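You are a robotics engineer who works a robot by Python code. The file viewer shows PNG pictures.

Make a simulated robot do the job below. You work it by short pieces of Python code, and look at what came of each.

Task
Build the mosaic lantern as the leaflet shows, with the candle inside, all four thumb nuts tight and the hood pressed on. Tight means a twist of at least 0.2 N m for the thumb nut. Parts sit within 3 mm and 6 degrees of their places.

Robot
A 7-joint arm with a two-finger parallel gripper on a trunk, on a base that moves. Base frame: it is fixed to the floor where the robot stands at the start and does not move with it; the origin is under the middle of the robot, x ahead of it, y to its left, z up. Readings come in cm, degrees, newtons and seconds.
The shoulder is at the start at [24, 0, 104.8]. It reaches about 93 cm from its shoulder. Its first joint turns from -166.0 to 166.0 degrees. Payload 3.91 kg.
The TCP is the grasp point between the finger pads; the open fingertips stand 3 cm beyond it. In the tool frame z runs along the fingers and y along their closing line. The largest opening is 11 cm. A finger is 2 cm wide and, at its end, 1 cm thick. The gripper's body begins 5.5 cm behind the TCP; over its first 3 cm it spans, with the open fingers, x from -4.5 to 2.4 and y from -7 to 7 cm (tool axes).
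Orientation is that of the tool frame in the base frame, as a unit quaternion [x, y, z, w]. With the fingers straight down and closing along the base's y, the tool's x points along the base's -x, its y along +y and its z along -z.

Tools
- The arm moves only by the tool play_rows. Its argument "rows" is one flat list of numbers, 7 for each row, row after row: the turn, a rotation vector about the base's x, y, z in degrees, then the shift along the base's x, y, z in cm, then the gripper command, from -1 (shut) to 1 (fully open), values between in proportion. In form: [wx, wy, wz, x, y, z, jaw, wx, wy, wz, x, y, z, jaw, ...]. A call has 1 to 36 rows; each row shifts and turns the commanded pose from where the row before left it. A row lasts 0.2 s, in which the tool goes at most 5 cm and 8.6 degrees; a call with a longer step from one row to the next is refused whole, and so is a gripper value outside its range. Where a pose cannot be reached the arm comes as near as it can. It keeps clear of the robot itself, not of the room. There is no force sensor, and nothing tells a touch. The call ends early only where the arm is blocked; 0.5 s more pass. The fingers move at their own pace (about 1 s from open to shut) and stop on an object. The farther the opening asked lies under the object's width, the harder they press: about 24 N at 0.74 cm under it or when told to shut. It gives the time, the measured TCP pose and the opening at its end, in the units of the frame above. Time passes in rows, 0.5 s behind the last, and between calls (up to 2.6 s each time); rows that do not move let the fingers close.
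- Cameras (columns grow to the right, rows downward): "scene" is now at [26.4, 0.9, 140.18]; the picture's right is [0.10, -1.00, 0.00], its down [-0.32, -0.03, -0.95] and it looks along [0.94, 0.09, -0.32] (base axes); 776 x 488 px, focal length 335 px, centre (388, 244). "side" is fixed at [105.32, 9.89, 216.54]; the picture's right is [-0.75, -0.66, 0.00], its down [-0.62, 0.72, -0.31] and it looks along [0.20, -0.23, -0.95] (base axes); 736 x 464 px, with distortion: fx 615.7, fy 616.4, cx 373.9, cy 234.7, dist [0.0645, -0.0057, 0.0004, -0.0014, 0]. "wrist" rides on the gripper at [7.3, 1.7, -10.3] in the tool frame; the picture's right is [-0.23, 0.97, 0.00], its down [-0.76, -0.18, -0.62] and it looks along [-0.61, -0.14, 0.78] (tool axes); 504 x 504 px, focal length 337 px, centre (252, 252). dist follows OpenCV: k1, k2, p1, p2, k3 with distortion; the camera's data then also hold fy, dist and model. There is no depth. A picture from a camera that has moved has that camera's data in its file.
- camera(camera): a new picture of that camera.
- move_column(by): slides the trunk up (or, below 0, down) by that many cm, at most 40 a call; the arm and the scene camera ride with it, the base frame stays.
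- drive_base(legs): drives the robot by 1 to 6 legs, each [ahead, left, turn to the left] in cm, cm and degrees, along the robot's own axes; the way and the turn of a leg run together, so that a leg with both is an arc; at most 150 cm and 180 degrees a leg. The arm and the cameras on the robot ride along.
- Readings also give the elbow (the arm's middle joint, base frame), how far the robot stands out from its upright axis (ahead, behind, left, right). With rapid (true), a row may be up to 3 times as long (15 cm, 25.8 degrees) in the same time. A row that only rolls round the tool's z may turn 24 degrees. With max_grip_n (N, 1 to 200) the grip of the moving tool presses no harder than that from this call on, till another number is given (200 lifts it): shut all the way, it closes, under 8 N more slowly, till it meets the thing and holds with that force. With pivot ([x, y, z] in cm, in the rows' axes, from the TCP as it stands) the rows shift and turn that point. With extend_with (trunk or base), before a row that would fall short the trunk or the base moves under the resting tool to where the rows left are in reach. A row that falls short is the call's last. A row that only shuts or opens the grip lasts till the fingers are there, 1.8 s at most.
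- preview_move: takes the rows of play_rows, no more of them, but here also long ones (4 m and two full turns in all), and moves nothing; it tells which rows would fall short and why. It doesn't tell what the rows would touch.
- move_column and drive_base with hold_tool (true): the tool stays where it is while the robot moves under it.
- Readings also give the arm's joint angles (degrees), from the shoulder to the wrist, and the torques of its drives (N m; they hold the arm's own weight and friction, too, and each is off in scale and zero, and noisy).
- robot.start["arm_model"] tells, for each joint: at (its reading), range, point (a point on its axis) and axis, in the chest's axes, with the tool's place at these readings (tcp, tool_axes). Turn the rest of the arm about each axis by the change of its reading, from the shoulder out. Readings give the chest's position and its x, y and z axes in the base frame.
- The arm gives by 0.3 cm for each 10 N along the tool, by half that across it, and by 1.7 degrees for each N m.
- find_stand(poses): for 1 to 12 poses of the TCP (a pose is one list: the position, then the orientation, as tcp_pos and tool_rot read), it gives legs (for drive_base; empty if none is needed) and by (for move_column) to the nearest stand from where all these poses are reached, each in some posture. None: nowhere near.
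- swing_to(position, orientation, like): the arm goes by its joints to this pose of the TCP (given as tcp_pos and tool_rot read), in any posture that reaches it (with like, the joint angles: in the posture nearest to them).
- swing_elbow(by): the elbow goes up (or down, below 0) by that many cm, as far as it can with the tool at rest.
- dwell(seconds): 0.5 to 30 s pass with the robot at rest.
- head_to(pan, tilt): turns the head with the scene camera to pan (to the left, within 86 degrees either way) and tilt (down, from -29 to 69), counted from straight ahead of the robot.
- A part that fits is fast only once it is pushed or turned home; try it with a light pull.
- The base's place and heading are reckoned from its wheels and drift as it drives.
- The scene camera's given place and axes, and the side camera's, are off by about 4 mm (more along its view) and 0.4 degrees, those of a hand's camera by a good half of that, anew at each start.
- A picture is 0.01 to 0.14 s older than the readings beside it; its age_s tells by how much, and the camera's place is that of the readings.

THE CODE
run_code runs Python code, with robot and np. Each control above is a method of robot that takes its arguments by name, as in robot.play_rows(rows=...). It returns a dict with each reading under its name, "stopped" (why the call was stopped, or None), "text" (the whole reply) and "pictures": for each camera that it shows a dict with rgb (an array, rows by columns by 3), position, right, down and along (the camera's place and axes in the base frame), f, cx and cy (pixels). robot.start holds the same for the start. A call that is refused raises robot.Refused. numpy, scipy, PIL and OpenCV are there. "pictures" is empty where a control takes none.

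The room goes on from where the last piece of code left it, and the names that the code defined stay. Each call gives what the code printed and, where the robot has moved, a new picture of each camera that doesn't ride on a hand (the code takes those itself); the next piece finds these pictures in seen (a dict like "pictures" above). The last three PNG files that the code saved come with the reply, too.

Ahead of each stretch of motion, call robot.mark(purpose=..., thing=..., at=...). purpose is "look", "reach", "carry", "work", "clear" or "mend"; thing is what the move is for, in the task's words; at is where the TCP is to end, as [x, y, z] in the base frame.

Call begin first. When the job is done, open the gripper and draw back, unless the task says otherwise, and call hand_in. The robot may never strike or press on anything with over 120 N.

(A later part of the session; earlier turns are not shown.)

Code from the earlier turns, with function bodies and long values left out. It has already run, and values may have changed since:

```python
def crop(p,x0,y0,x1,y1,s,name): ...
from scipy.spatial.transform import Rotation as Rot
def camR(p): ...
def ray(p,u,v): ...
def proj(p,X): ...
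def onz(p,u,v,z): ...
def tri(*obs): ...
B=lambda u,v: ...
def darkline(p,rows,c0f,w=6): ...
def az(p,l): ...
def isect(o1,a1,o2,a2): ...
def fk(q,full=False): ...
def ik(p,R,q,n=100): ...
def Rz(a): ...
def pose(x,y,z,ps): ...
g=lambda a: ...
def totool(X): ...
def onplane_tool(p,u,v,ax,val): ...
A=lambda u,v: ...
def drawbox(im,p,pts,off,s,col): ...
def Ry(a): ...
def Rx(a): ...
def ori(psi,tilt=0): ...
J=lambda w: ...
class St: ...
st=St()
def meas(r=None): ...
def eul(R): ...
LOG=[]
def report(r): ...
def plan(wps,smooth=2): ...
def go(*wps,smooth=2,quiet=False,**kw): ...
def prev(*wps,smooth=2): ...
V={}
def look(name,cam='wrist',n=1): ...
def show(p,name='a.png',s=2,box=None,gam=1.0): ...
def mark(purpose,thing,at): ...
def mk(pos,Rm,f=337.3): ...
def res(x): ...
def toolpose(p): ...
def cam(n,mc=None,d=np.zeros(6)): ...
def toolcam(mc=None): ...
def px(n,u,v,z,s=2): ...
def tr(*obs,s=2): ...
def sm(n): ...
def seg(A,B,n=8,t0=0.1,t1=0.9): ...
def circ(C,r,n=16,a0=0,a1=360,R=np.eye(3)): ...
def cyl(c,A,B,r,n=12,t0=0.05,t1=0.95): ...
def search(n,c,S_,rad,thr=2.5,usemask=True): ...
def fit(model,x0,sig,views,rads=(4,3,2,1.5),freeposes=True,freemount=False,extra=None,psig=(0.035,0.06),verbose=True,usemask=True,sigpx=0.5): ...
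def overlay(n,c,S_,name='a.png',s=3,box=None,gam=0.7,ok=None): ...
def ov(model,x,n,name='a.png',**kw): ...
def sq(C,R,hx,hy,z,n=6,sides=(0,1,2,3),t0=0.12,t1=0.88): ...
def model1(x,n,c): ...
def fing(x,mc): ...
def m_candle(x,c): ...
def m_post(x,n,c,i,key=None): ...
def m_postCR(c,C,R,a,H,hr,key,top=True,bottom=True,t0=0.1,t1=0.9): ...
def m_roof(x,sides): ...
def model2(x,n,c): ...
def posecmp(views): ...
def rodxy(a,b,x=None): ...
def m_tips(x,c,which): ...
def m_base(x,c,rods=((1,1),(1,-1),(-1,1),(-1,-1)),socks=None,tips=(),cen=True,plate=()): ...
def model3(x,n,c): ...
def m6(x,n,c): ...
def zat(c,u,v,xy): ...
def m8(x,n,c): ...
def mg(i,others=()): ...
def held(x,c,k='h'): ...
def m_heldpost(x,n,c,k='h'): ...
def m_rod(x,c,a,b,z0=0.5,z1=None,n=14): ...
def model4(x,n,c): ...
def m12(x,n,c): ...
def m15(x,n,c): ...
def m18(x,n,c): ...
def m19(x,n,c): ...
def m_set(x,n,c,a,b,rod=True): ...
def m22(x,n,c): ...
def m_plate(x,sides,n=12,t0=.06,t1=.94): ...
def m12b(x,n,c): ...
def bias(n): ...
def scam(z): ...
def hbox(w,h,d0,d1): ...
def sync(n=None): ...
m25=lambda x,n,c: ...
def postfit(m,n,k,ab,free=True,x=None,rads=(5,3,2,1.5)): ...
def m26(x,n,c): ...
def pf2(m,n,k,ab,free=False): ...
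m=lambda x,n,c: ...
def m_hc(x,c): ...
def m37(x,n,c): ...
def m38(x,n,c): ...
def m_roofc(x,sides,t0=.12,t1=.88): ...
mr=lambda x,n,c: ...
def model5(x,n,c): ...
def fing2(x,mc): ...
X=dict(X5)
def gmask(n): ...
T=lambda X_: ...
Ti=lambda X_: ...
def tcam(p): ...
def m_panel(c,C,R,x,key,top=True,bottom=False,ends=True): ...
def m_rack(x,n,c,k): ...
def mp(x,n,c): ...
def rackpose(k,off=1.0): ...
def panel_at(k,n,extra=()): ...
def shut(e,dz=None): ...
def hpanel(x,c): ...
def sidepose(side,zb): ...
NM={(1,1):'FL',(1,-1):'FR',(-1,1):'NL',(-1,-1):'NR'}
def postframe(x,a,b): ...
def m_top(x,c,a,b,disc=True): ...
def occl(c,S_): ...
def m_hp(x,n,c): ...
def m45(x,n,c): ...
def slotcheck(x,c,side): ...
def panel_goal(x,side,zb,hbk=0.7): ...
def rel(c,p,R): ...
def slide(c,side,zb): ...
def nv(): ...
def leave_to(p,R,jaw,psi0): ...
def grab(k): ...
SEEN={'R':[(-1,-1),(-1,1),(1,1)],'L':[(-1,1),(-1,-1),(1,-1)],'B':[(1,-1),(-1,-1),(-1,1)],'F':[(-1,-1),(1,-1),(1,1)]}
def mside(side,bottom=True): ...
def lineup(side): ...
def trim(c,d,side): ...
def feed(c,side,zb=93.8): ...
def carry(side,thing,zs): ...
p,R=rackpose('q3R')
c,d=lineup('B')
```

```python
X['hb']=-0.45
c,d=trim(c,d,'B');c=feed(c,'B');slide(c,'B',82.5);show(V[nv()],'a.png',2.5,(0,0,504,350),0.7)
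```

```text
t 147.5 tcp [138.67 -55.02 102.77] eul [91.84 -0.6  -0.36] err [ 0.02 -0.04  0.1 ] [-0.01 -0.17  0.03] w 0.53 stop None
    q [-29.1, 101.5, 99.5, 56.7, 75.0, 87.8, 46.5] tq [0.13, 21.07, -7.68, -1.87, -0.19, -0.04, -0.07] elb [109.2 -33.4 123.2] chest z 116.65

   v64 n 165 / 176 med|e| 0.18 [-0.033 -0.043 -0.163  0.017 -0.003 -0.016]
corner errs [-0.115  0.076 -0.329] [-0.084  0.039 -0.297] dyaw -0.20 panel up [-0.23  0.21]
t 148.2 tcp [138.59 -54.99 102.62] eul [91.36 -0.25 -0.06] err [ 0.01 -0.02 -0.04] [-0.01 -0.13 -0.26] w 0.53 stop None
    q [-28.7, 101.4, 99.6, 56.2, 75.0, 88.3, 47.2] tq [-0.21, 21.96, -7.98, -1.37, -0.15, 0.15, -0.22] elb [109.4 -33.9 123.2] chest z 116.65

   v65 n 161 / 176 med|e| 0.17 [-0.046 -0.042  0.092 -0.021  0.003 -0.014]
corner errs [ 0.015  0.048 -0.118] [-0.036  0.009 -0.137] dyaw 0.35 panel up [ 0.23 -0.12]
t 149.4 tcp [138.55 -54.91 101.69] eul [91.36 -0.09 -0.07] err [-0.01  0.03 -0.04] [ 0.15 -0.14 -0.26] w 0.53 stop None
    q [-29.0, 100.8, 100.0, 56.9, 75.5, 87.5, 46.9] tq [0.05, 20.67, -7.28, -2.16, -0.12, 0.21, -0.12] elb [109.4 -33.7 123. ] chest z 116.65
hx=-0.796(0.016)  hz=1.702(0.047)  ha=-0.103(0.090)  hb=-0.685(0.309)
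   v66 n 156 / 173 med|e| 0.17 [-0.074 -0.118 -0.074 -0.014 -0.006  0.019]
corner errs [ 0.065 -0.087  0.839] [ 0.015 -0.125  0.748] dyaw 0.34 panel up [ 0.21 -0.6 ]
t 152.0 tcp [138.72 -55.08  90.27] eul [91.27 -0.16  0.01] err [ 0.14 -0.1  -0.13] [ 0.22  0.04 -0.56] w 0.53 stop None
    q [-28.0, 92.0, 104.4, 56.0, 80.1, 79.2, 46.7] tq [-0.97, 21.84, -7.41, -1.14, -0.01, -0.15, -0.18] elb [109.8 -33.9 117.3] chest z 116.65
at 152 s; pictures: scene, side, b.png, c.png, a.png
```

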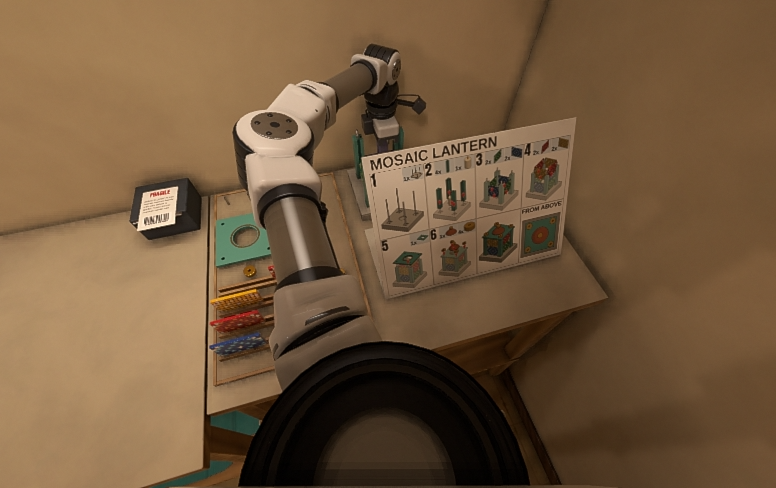

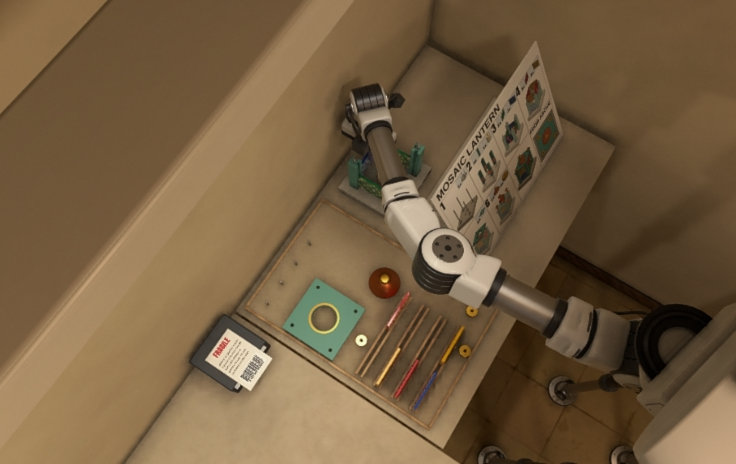

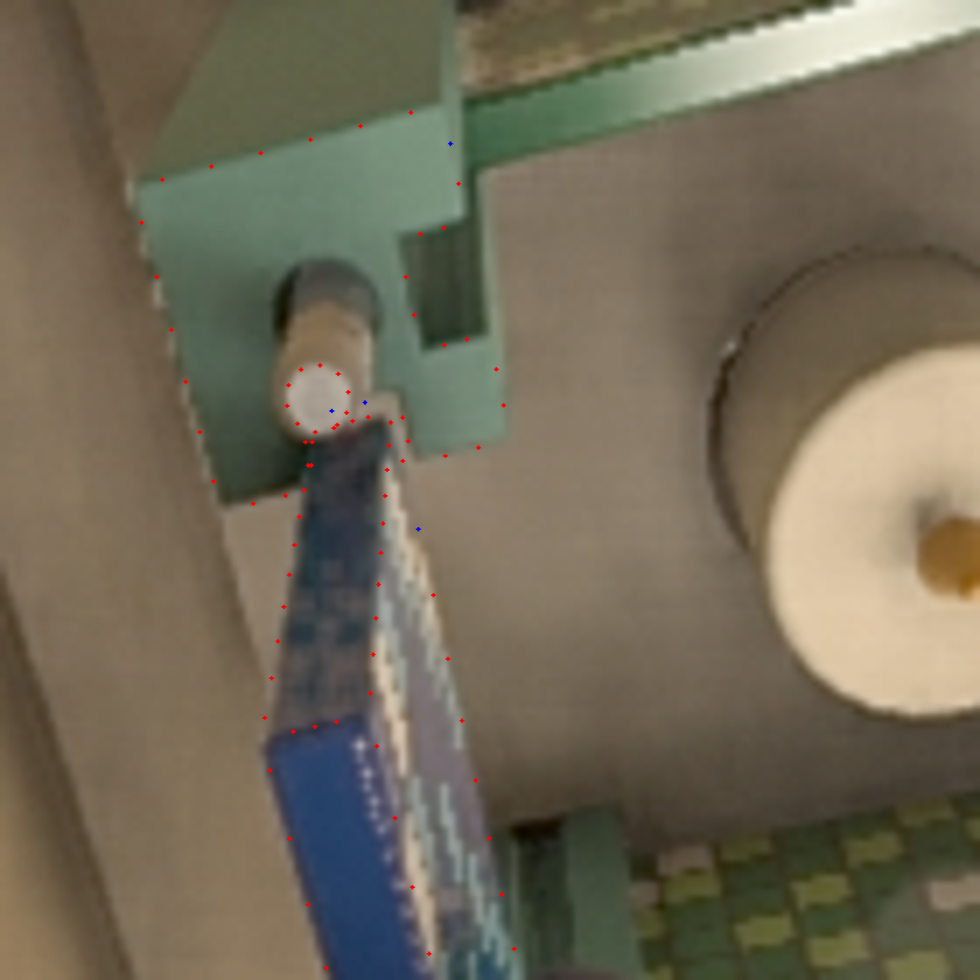

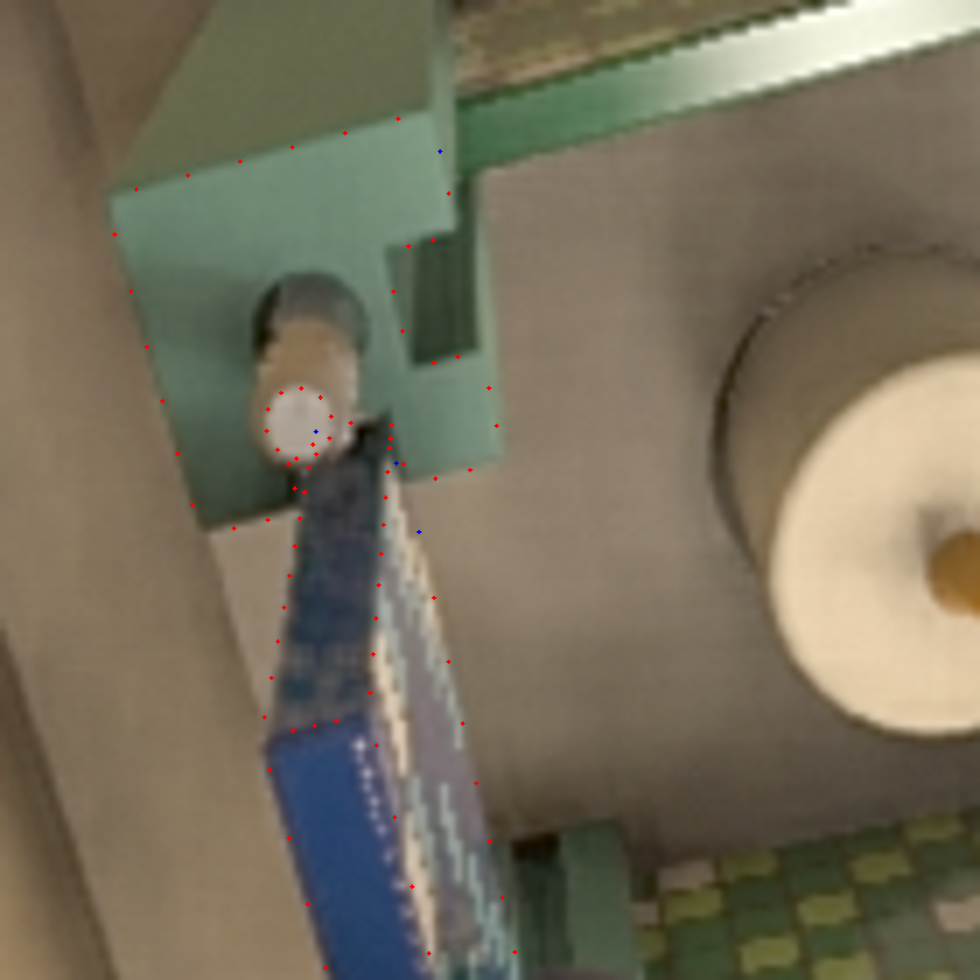

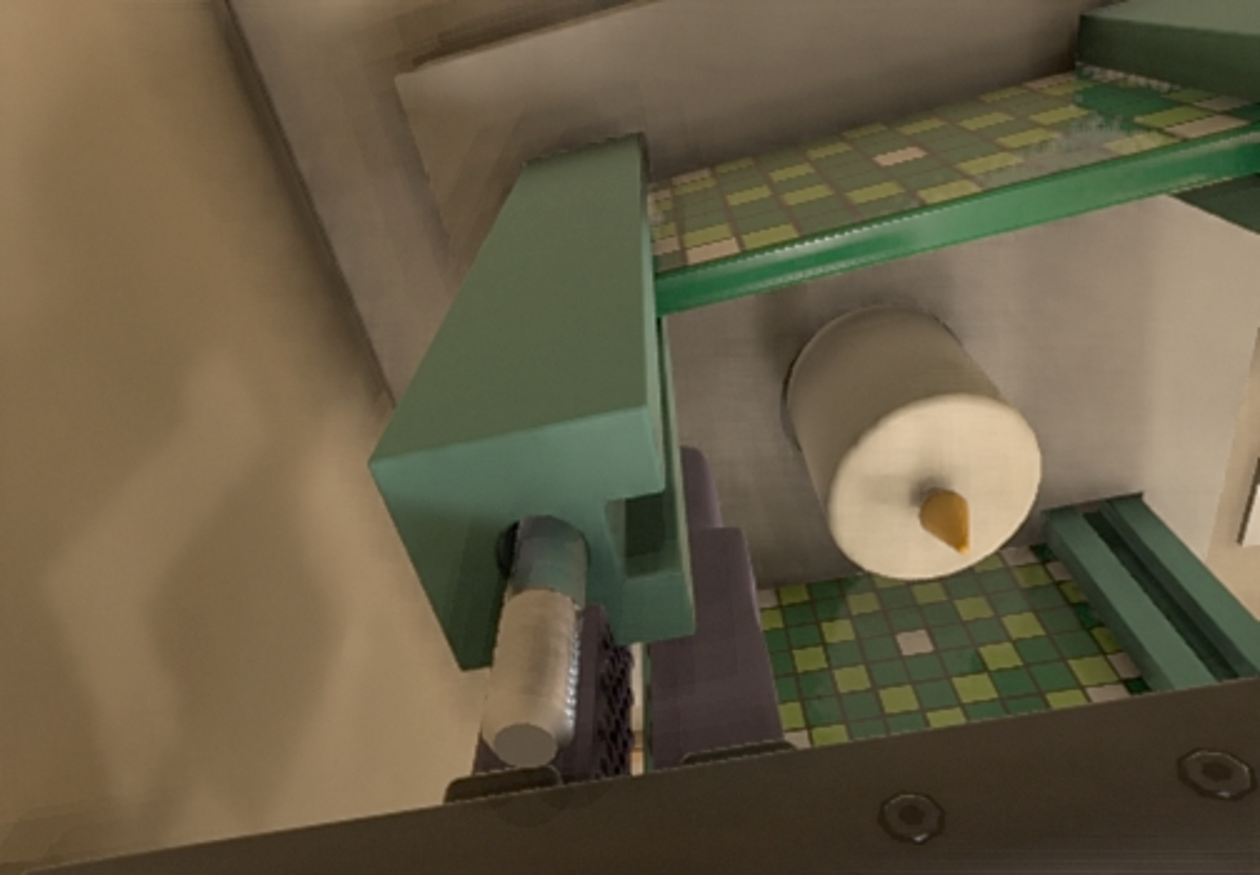

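```python
def trim(c,d,side):
    m=mside(side)
    for i in range(3):
        if np.abs(d[:2]).max()<0.085:break
        go(dict(p=st.p+np.r_[0.75*d[:2],min(0,d[2]+0.3)],hold=0.3),smooth=1)
        n=nv();x=fit(m,X,{},[n],rads=(6,4,2,1.5),psig=(0.1,0.05));c=fit.last[n][0]
        d,dyaw,Rp=slotcheck(x,c,side);ov(m,x,n,'b.png',s=7,box=(190,40,330,180))
    assert np.abs(d[:2]).max()<0.1
    return c,d
def feed(c,d,side,zb=93.8):
    m=mside(side,False);p=st.p+np.r_[0.7*d[:2],d[2]-(X['ptop']-zb)]
    go(dict(p=np.r_[p[:2],st.p[2]-0.1],hold=0.2),dict(p=p,v=2),smooth=1)
    n=nv();x=fit(m,X,dict(hx=.05,hb=.5,ha=.2,hz=.1),[n],rads=(6,4,2,1.5),psig=(0.1,0.05));c=fit.last[n][0]
    d,dyaw,Rp=slotcheck(x,c,side);ov(m,x,n,'c.png',s=7,box=(190,40,330,180))
    assert d[2]>0.55 and abs(x['hz']-X['hz'])<0.15 and abs(x['hb']-X['hb'])<1.0
    return c
def armgap(wr,el):
    L=np.array([[118.8,y,106.2] for y in np.linspace(-46.2,-70,25)]);A=wr+(el-wr)*np.linspace(0,1,37)[:,None]
    D=np.linalg.norm(A[:,None]-L[None],axis=2);i=np.unravel_index(D.argmin(),D.shape);return round(D.min(),1),i[0]
p,R=rackpose('q1L');mark('reach','blue panel',p)
leave_to(p+[0,0,4],R,J(2.6),91)
grab('q1L')
carry('F','blue panel',82.5)
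c,d=lineup('F')
el=T(st.r['elbow']);print(armgap(np.r_[st.p[:2],110.7],np.r_[el[:2]+[0.8,-0.3],117]))
```

```text
t 157.5 tcp [100.43 -19.38  93.84] eul [90.3  -0.42 -0.21] err [ 0.27 -0.66  1.77] [-0.42 -0.22 -0.25] w 2.63 stop None
    q [-117.7, 106.7, 101.5, 137.3, 86.5, 69.7, 57.3] tq [-0.63, 11.89, -7.25, -0.9, -0.2, 0.17, -0.19] elb [ 70.   -4.2 126.6] chest z 116.72
q1Lx=100.011(0.012)  q1Ly=-17.546(0.019)  q1La=0.507(0.138)  q1Ll=0.113(0.335)
   v68 n 43 / 44 med|e| 0.33 [ 0.    -0.     0.001  0.     0.     0.   ]
panel in tool [-1.51   0.305  7.258]
t 159.4 tcp [100.43 -18.77  88.01] eul [90.79 -0.25 -0.06] err [ 0.53 -0.53  1.55] [-0.49 -0.16 -0.11] w 2.01 stop None
    q [-115.1, 102.3, 110.9, 135.2, 95.9, 66.5, 55.1] tq [-0.58, 11.85, -6.89, 0.58, -0.14, 0.01, -0.19] elb [ 71.3  -3.2 122.9] chest z 116.72
q1Lx=100.132(0.011)  q1Ly=-17.743(0.018)  q1La=0.704(0.116)  q1Ll=0.049(0.271)
   v69 n 35 / 44 med|e| 0.17 [-0.     0.     0.001 -0.     0.    -0.   ]
panel in tool [-1.004  0.21   1.576]
t 160.7 tcp [100.26 -19.    88.04] eul [90.79 -0.24  0.1 ] err [ 0.54 -0.76  1.51] [-0.48  0.   -0.11] w 0.55 stop None
    q [-115.2, 102.4, 110.8, 135.5, 95.8, 66.5, 55.0] tq [-0.43, 11.72, -7.4, 0.69, -0.13, 0.04, -0.19] elb [ 71.1  -3.4 123. ] chest z 116.72
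hx=-1.041(0.028)  hy=0.020(0.011)  hz=1.637(0.072)
   v70 n 30 / 37 med|e| 0.33 
t 165.5 tcp [128.46 -55.04 105.38] eul [91.27  0.17  0.15] err [0.07 0.19 0.14] [ 0.03  0.15 -0.26] w 0.55 stop None
    q [-41.4, 108.3, 95.9, 85.4, 71.2, 86.2, 31.2] tq [-0.99, 17.61, -8.88, -2.13, -0.08, 0.02, -0.26] elb [106.4 -26.7 127.2] chest z 116.38
bx=133.325(0.039)  by=-53.975(0.038)  byaw=1.177(0.082)  hx=-1.001(0.018)  hy=0.014(0.010)  hz=1.666(0.045)  ha=-0.048(0.097)  hb=-0.527(0.160)  hc=-0.017(0.125)  FLx=-0.027(0.017)  FLy=-0.061(0.016)  FLa=0.569(0.538)  FRx=0.008(0.012)  FRy=-0.009(0.012)  FRa=-0.489(0.421)  NRx=0.004(0.014)  NRy=-0.044(0.012)  NRa=0.491(0.421)
   v71 n 165 / 176 med|e| 0.19 [ 0.005 -0.016  0.024 -0.002 -0.004 -0.   ]
corner errs [ 0.07  -0.451 -2.963] [ 0.05  -0.38  -3.092] dyaw 0.12 panel up [ 0.29 -0.86]
t 167.2 tcp [128.44 -55.5  102.71] eul [91.36 -0.42 -0.21] err [0.02 0.05 0.08] [ 0.15  0.05 -0.3 ] w 0.55 stop None
    q [-41.3, 106.3, 97.4, 86.8, 73.2, 83.4, 30.0] tq [-0.73, 17.46, -9.06, -2.25, -0.14, 0.12, -0.23] elb [106.7 -26.2 125.8] chest z 116.38
hx=-0.995(0.008)  ha=-0.036(0.063)  hb=-0.521(0.085)
   v72 n 159 / 176 med|e| 0.19 [ 0.06   0.095 -0.012  0.022  0.002  0.027]
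corner errs [ 0.136  0.03  -0.329] [ 0.121  0.1   -0.348] dyaw 0.09 panel up [-0.08 -0.13]
(np.float64(7.1), np.int64(12))
at 167 s; pictures: scene, side, a.png, b.png
```

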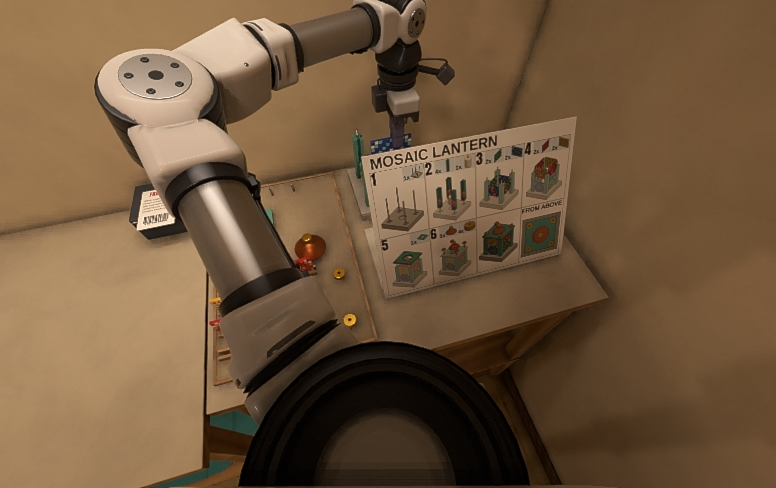

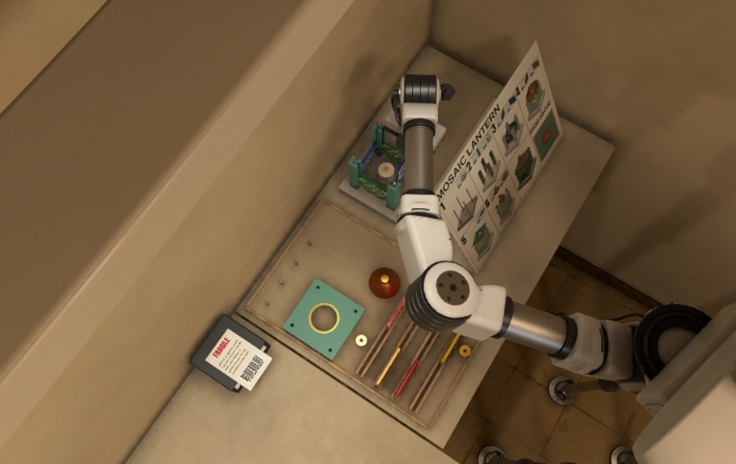

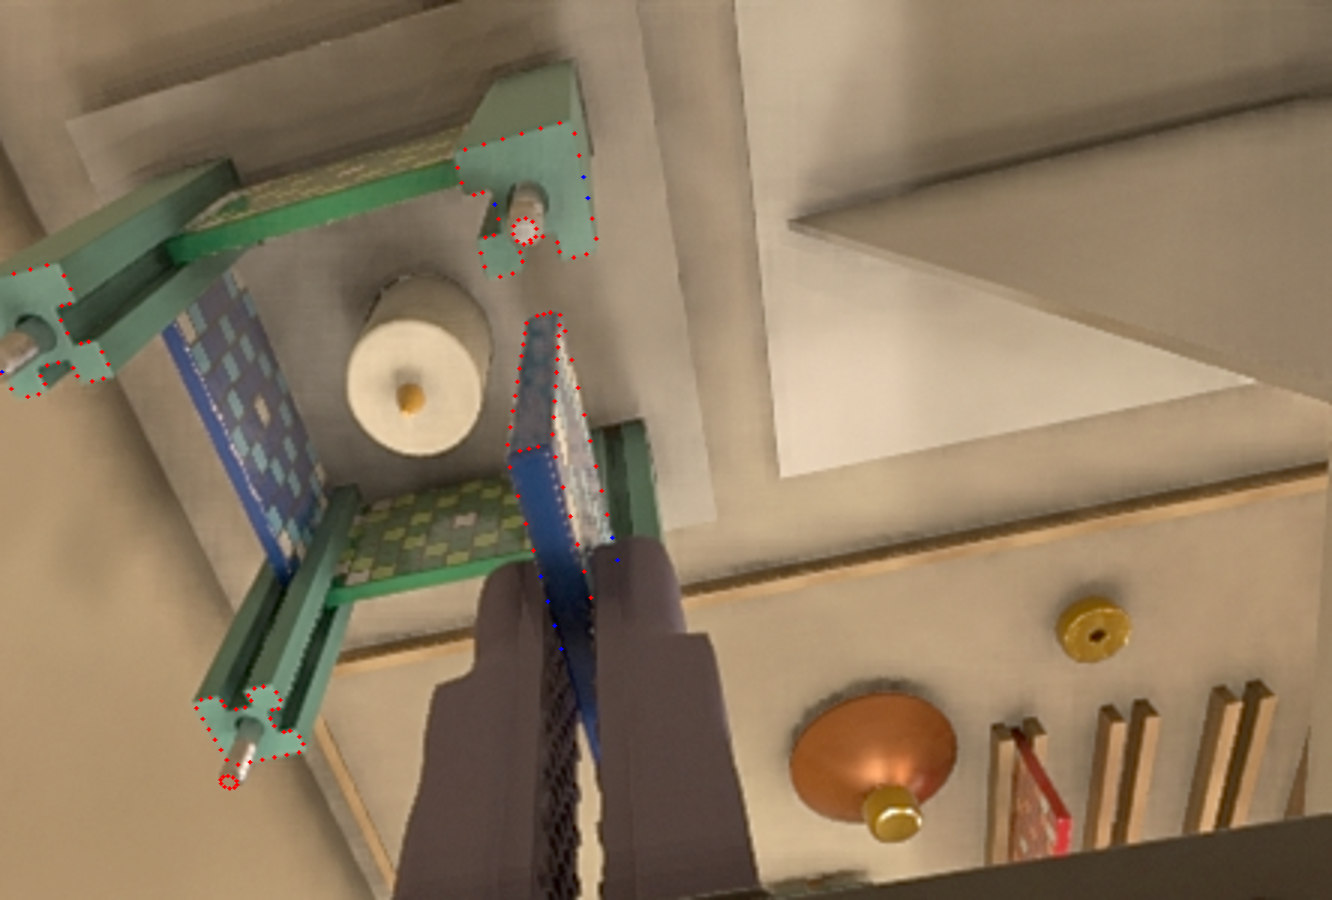

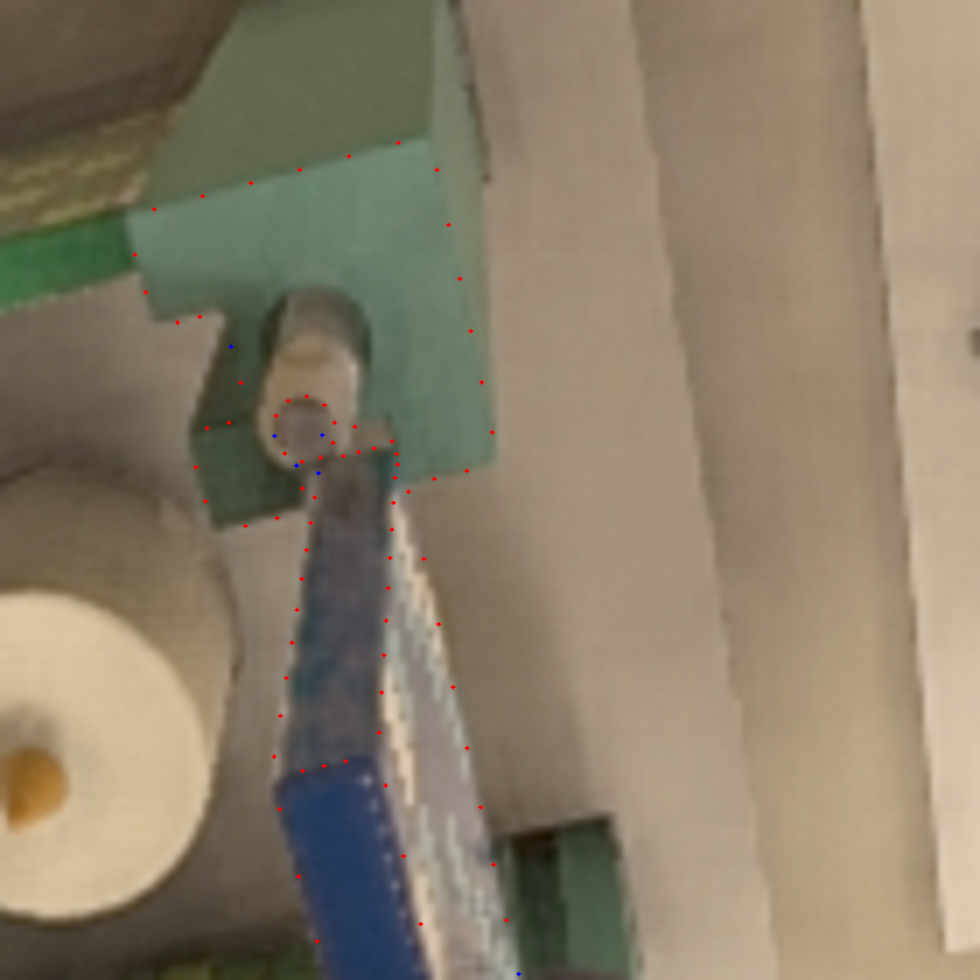

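```python
for p_,R_,r_ in LOG[-9:]:
    if abs(r_['clock']-157.5)<0.1: print(r_['text'])
X['hb']=-0.4
c,d=trim(c,d,'F');c=feed(c,d,'F');slide(c,'F',82.5);show(V[nv()],'a.png',2.5,(0,0,504,350),0.7)
print(armgap(np.r_[st.p[:2],st.p[2]+20.5],T(st.r['elbow'])))
```

```text
clock: 157.5
tcp_pos: [102.53, -4.96, 93.84]
tool_rot: [0.755, -0.655, 0.004, 0.001]
grip_width: 2.63
joint angles: [-117.7, 106.7, 101.5, 137.3, 86.5, 69.7, 57.3]
joint torques: [-0.63, 11.89, -7.25, -0.9, -0.2, 0.17, -0.19]
elbow: [70.32, 5.98, 126.61]
out of reach, approached as far as the arm can: row 21 (row 21: the arm would meet the robot's body; short by 1.0 cm and 0.0 degrees)
joints allow a turn about the tool's z of: [10.0, -130.0]
trunk travel left (down, up): [-68.0, 0.2]
robot x, y, heading: [55.13, -24.53, -7.5]
stands out: [50.5, 34.0, 38.8, 34.0]
chest position: [69.04, -26.16, 116.72]
chest axes: [[0.9919, -0.1272, 0.0], [0.1272, 0.9919, 0.0], [0.0, 0.0, 1.0]]
head pan, tilt: [0.0, 55.9]
t 167.6 tcp [128.51 -55.39 102.75] eul [91.36 -0.42 -0.21] err [-0.01  0.11  0.16] [ 0.15  0.05 -0.3 ] w 0.55 stop None
    q [-41.3, 106.3, 97.4, 86.5, 73.1, 83.5, 30.3] tq [-0.29, 17.34, -9.5, -2.1, -0.24, 0.22, -0.2] elb [106.7 -26.2 125.8] chest z 116.38

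   v73 n 163 / 176 med|e| 0.22 [-0.108  0.21  -0.075  0.002  0.025 -0.033]
corner errs [-0.001 -0.048 -0.389] [-0.011  0.023 -0.393] dyaw 0.06 panel up [-0.15 -0.03]
t 168.9 tcp [128.51 -55.26 101.61] eul [91.36 -0.42 -0.21] err [0.   0.25 0.21] [ 0.15  0.05 -0.3 ] w 0.55 stop None
    q [-41.3, 105.5, 98.1, 86.8, 73.9, 82.7, 30.1] tq [-0.44, 16.78, -9.04, -1.66, 0.02, 0.0, -0.23] elb [107.2 -26.6 125.7] chest z 116.38
hx=-0.992(0.016)  hz=1.667(0.047)  ha=-0.025(0.089)  hb=-0.392(0.306)
   v74 n 158 / 173 med|e| 0.18 [-0.145  0.154 -0.009  0.015  0.017  0.005]
corner errs [-0.032 -0.1    0.676] [-0.04  -0.03   0.678] dyaw 0.04 panel up [-0.12  0.01]
t 171.5 tcp [128.5  -55.64  90.24] eul [91.43 -0.26 -0.22] err [ 0.01 -0.07  0.31] [ 0.24 -0.03 -0.25] w 0.55 stop None
    q [-39.5, 97.0, 106.0, 86.7, 81.8, 74.2, 28.4] tq [-0.92, 16.56, -7.92, -0.74, 0.0, 0.1, -0.17] elb [108.3 -26.9 120. ] chest z 116.39
(np.float64(8.0), np.int64(11))
at 172 s; pictures: scene, side, b.png, c.png, a.png
```

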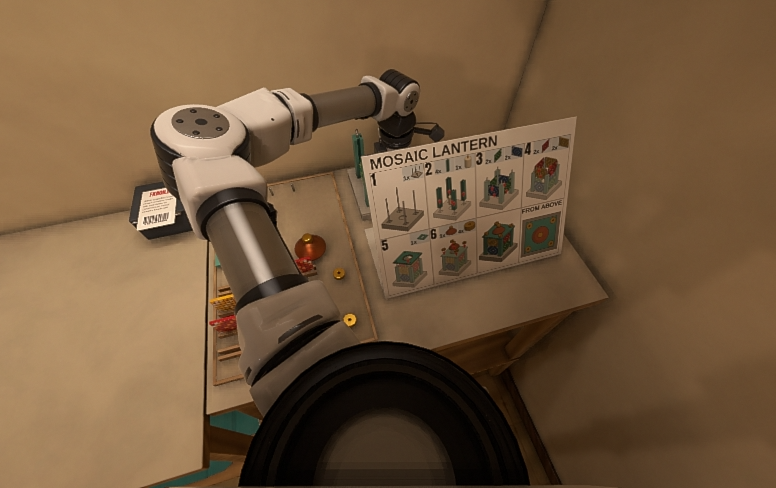

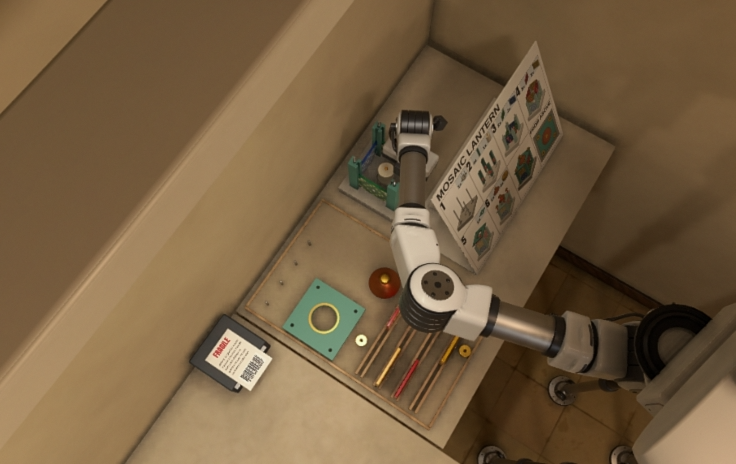

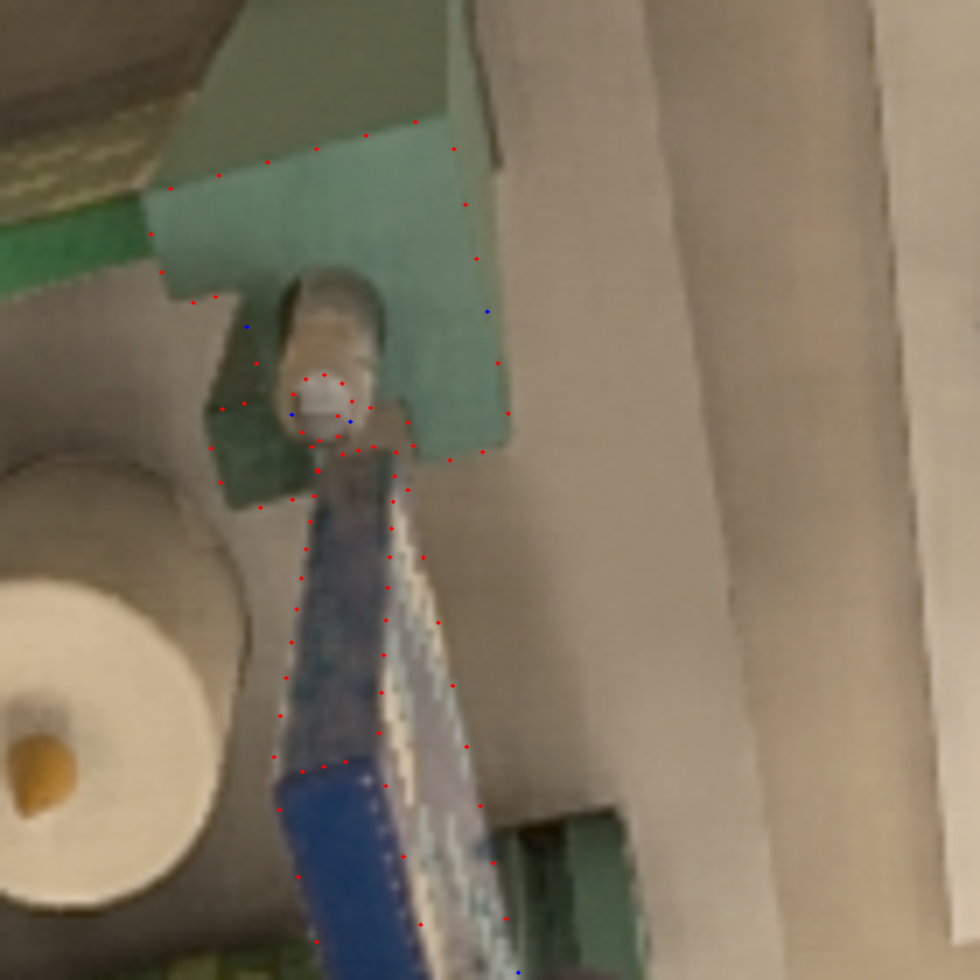

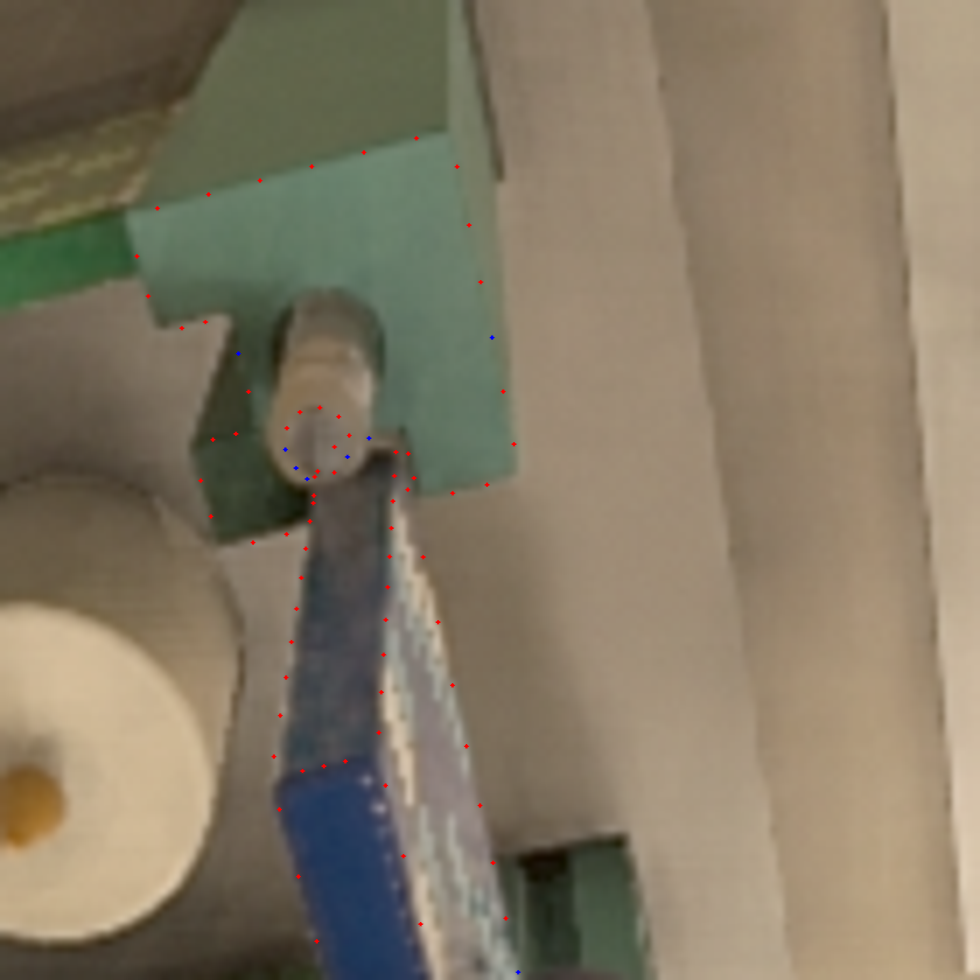

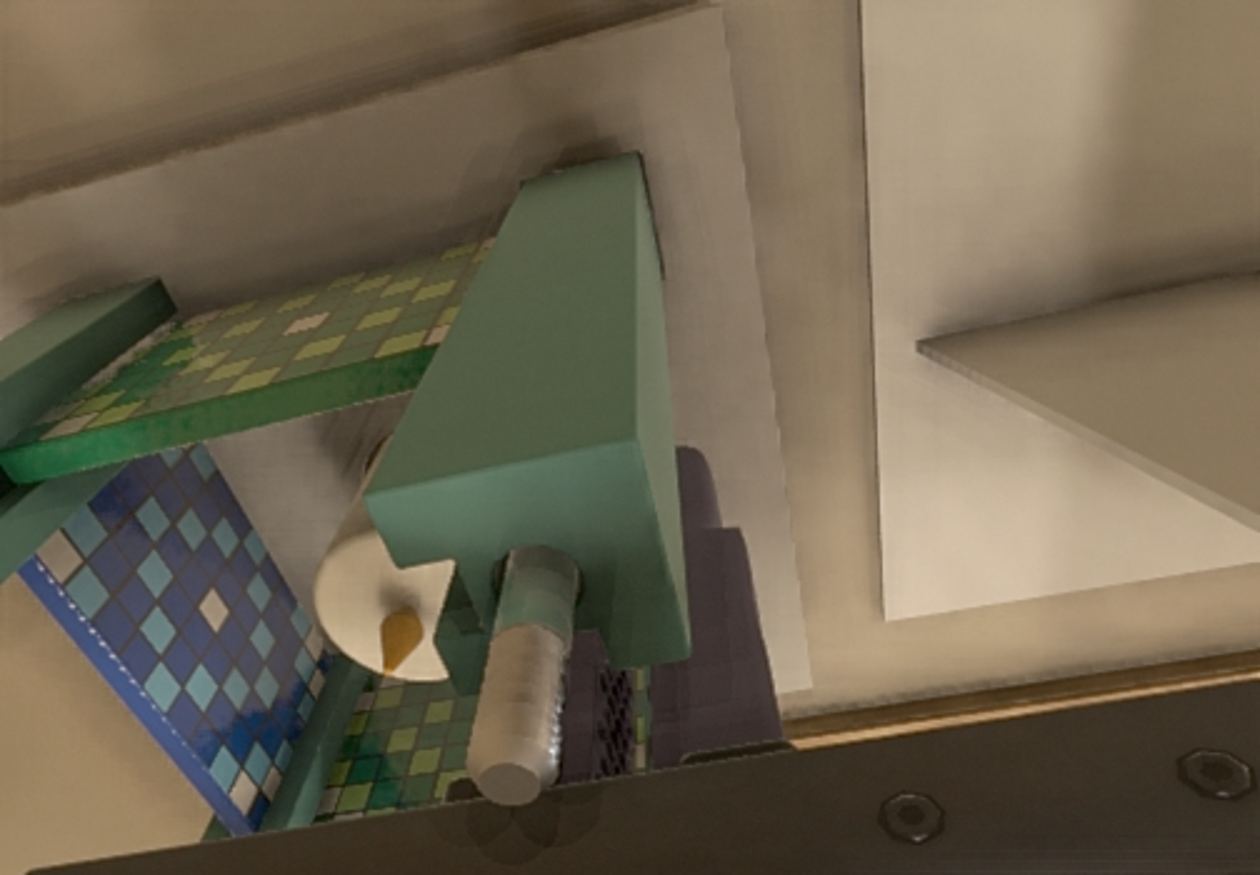

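```python
_go=go
def go(*a,**k):
    r=_go(*a,**k)
    if 'out of reach' in r['text']:
        print([l for l in r['text'].split('\n') if 'out of reach' in l]);sync();raise RuntimeError('short')
    return r
def lineup(side):
    m=mside(side);n=nv()
    sg=dict(bx=.1,by=.1,byaw=.3,hx=.05,hy=.02,hz=.05,ha=.2,hb=.4,hc=.15)
    for ab in SEEN[side]: k=NM[ab];sg.update({k+'x':.03,k+'y':.03,k+'a':0.7})
    x=fit(m,X,sg,[n],rads=(7,5,3,2,1.5),psig=(0.04,0.04));c=fit.last[n][0];q=fit.last[n][1][2].mean()
    ov(m,x,n,'a.png',s=3,box=(60,0,504,300));d,dyaw,Rp=slotcheck(x,c,side)
    assert q>0.6 and np.abs(d[:2]).max()<1.0
    X.update(x)
    go(dict(rel(c,*panel_goal(X,side,95.05,hbk=0.3)),v=3))
    n=nv();x=fit(m,X,dict(hx=.02,hb=.1,ha=.1),[n],rads=(6,4,2,1.5),psig=(0.1,0.05));c=fit.last[n][0]
    d,dyaw,Rp=slotcheck(x,c,side);ov(m,x,n,'b.png',s=7,box=(190,40,330,180));X.update(x)
    return c,d
def slide(c,side,zb):
    w=rel(c,*panel_goal(X,side,zb+0.5,hbk=0.3));R=Rot.from_rotvec(0.5*Rot.from_matrix(w['R']@st.R.T).as_rotvec()).as_matrix()@st.R
    p=w['p'].copy();p[:2]=st.p[:2]+0.6*(p[:2]-st.p[:2])
    return go(dict(p=np.r_[p[:2],st.p[2]-1.5],R=R,v=5),dict(p=p,v=7),dict(p=p-[0,0,0.5],v=1.5))
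p,R=rackpose('q4R');mark('reach','red panel',p)
leave_to(p+[0,0,4],R,J(2.6),91)
grab('q4R')
carry('R','red panel',88.5)
c,d=lineup('R')
```

```text
t 176.2 tcp [113.68 -29.77  92.12] eul [91.52 -0.25 -0.06] err [-0.14 -0.04  0.05] [-0.25 -0.07  0.52] w 2.55 stop None
    q [-86.6, 102.9, 103.9, 122.4, 86.0, 71.3, 40.0] tq [-0.58, 13.12, -8.52, -0.65, -0.12, 0.02, -0.18] elb [ 88.6  -6.2 123.9] chest z 116.54
q4Rx=113.617(0.013)  q4Ry=-28.720(0.018)  q4Ra=0.765(0.133)  q4Rl=0.102(0.283)
   v76 n 38 / 44 med|e| 0.29 [ 0.    -0.     0.002  0.     0.     0.   ]
panel in tool [-0.814 -0.078  5.488]
t 177.5 tcp [113.99 -29.74  88.37] eul [90.95  0.15 -0.17] err [0.08 0.2  0.14] [-0.13  0.01  0.18] w 1.97 stop None
    q [-84.6, 100.2, 108.5, 121.1, 90.8, 69.1, 38.9] tq [-0.67, 13.46, -7.76, -0.07, -0.12, 0.0, -0.26] elb [ 89.6  -6.3 121.9] chest z 116.54
q4Rx=113.766(0.011)  q4Ry=-28.745(0.018)  q4Ra=0.668(0.106)  q4Rl=0.023(0.259)
   v77 n 41 / 44 med|e| 0.23 [-0.     0.     0.001 -0.     0.     0.   ]
panel in tool [-0.923  0.145  1.896]
t 179.0 tcp [113.9  -29.87  88.12] eul [90.95  0.16 -0.01] err [0.11 0.08 0.13] [-0.12  0.17  0.18] w 0.52 stop None
    q [-84.7, 100.0, 108.8, 121.3, 91.1, 68.9, 38.8] tq [-0.47, 13.49, -7.89, 0.24, -0.21, 0.07, -0.21] elb [ 89.8  -6.4 121.7] chest z 116.54
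hx=-0.902(0.027)  hy=0.014(0.011)  hz=1.718(0.072)
   v78 n 33 / 37 med|e| 0.35 
t 184.1 tcp [132.34 -59.06 105.38] eul [ 1.59  0.23 -0.02] err [-0.19 -0.03  0.06] [-0.02 -0.09  0.18] w 0.51 stop None
    q [-32.3, 102.4, 92.6, 72.2, 77.6, 91.2, 123.6] tq [-0.91, 19.26, -8.74, -1.2, -0.12, 0.03, -0.1] elb [108.8 -31.3 124. ] chest z 116.54
bx=133.455(0.038)  by=-54.127(0.038)  byaw=1.353(0.072)  hx=-0.877(0.017)  hy=0.015(0.010)  hz=1.718(0.045)  ha=-0.072(0.092)  hb=0.401(0.155)  hc=-0.059(0.121)  FLx=0.020(0.016)  FLy=-0.054(0.013)  FLa=1.061(0.484)  NLx=-0.049(0.010)  NLy=0.038(0.010)  NLa=-0.142(0.391)  NRx=-0.006(0.011)  NRy=-0.063(0.013)  NRa=0.333(0.408)
   v79 n 162 / 176 med|e| 0.14 [-0.021  0.024 -0.093 -0.011  0.014 -0.001]
corner errs [ 0.305 -0.192 -2.921] [ 0.316 -0.166 -2.899] dyaw 0.18 panel up [ 0.15 -0.06]
t 185.7 tcp [132.67 -59.29 102.84] eul [ 1.59  0.23 -0.02] err [-0.19 -0.09 -0.03] [ 0.03 -0.22 -0.01] w 0.51 stop None
    q [-31.9, 100.6, 93.9, 72.0, 78.9, 89.5, 123.6] tq [-0.29, 19.35, -8.62, -0.7, -0.13, 0.06, -0.19] elb [108.8 -31.8 122.9] chest z 116.54
hx=-0.882(0.008)  ha=-0.114(0.063)  hb=0.368(0.086)
   v80 n 158 / 176 med|e| 0.15 [ 0.023  0.09  -0.001  0.002  0.011 -0.03 ]
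corner errs [-0.036 -0.025 -0.543] [-0.025 -0.004 -0.524] dyaw 0.14 panel up [ 0.13 -0.14]
at 186 s; pictures: scene, side, a.png, b.png
```

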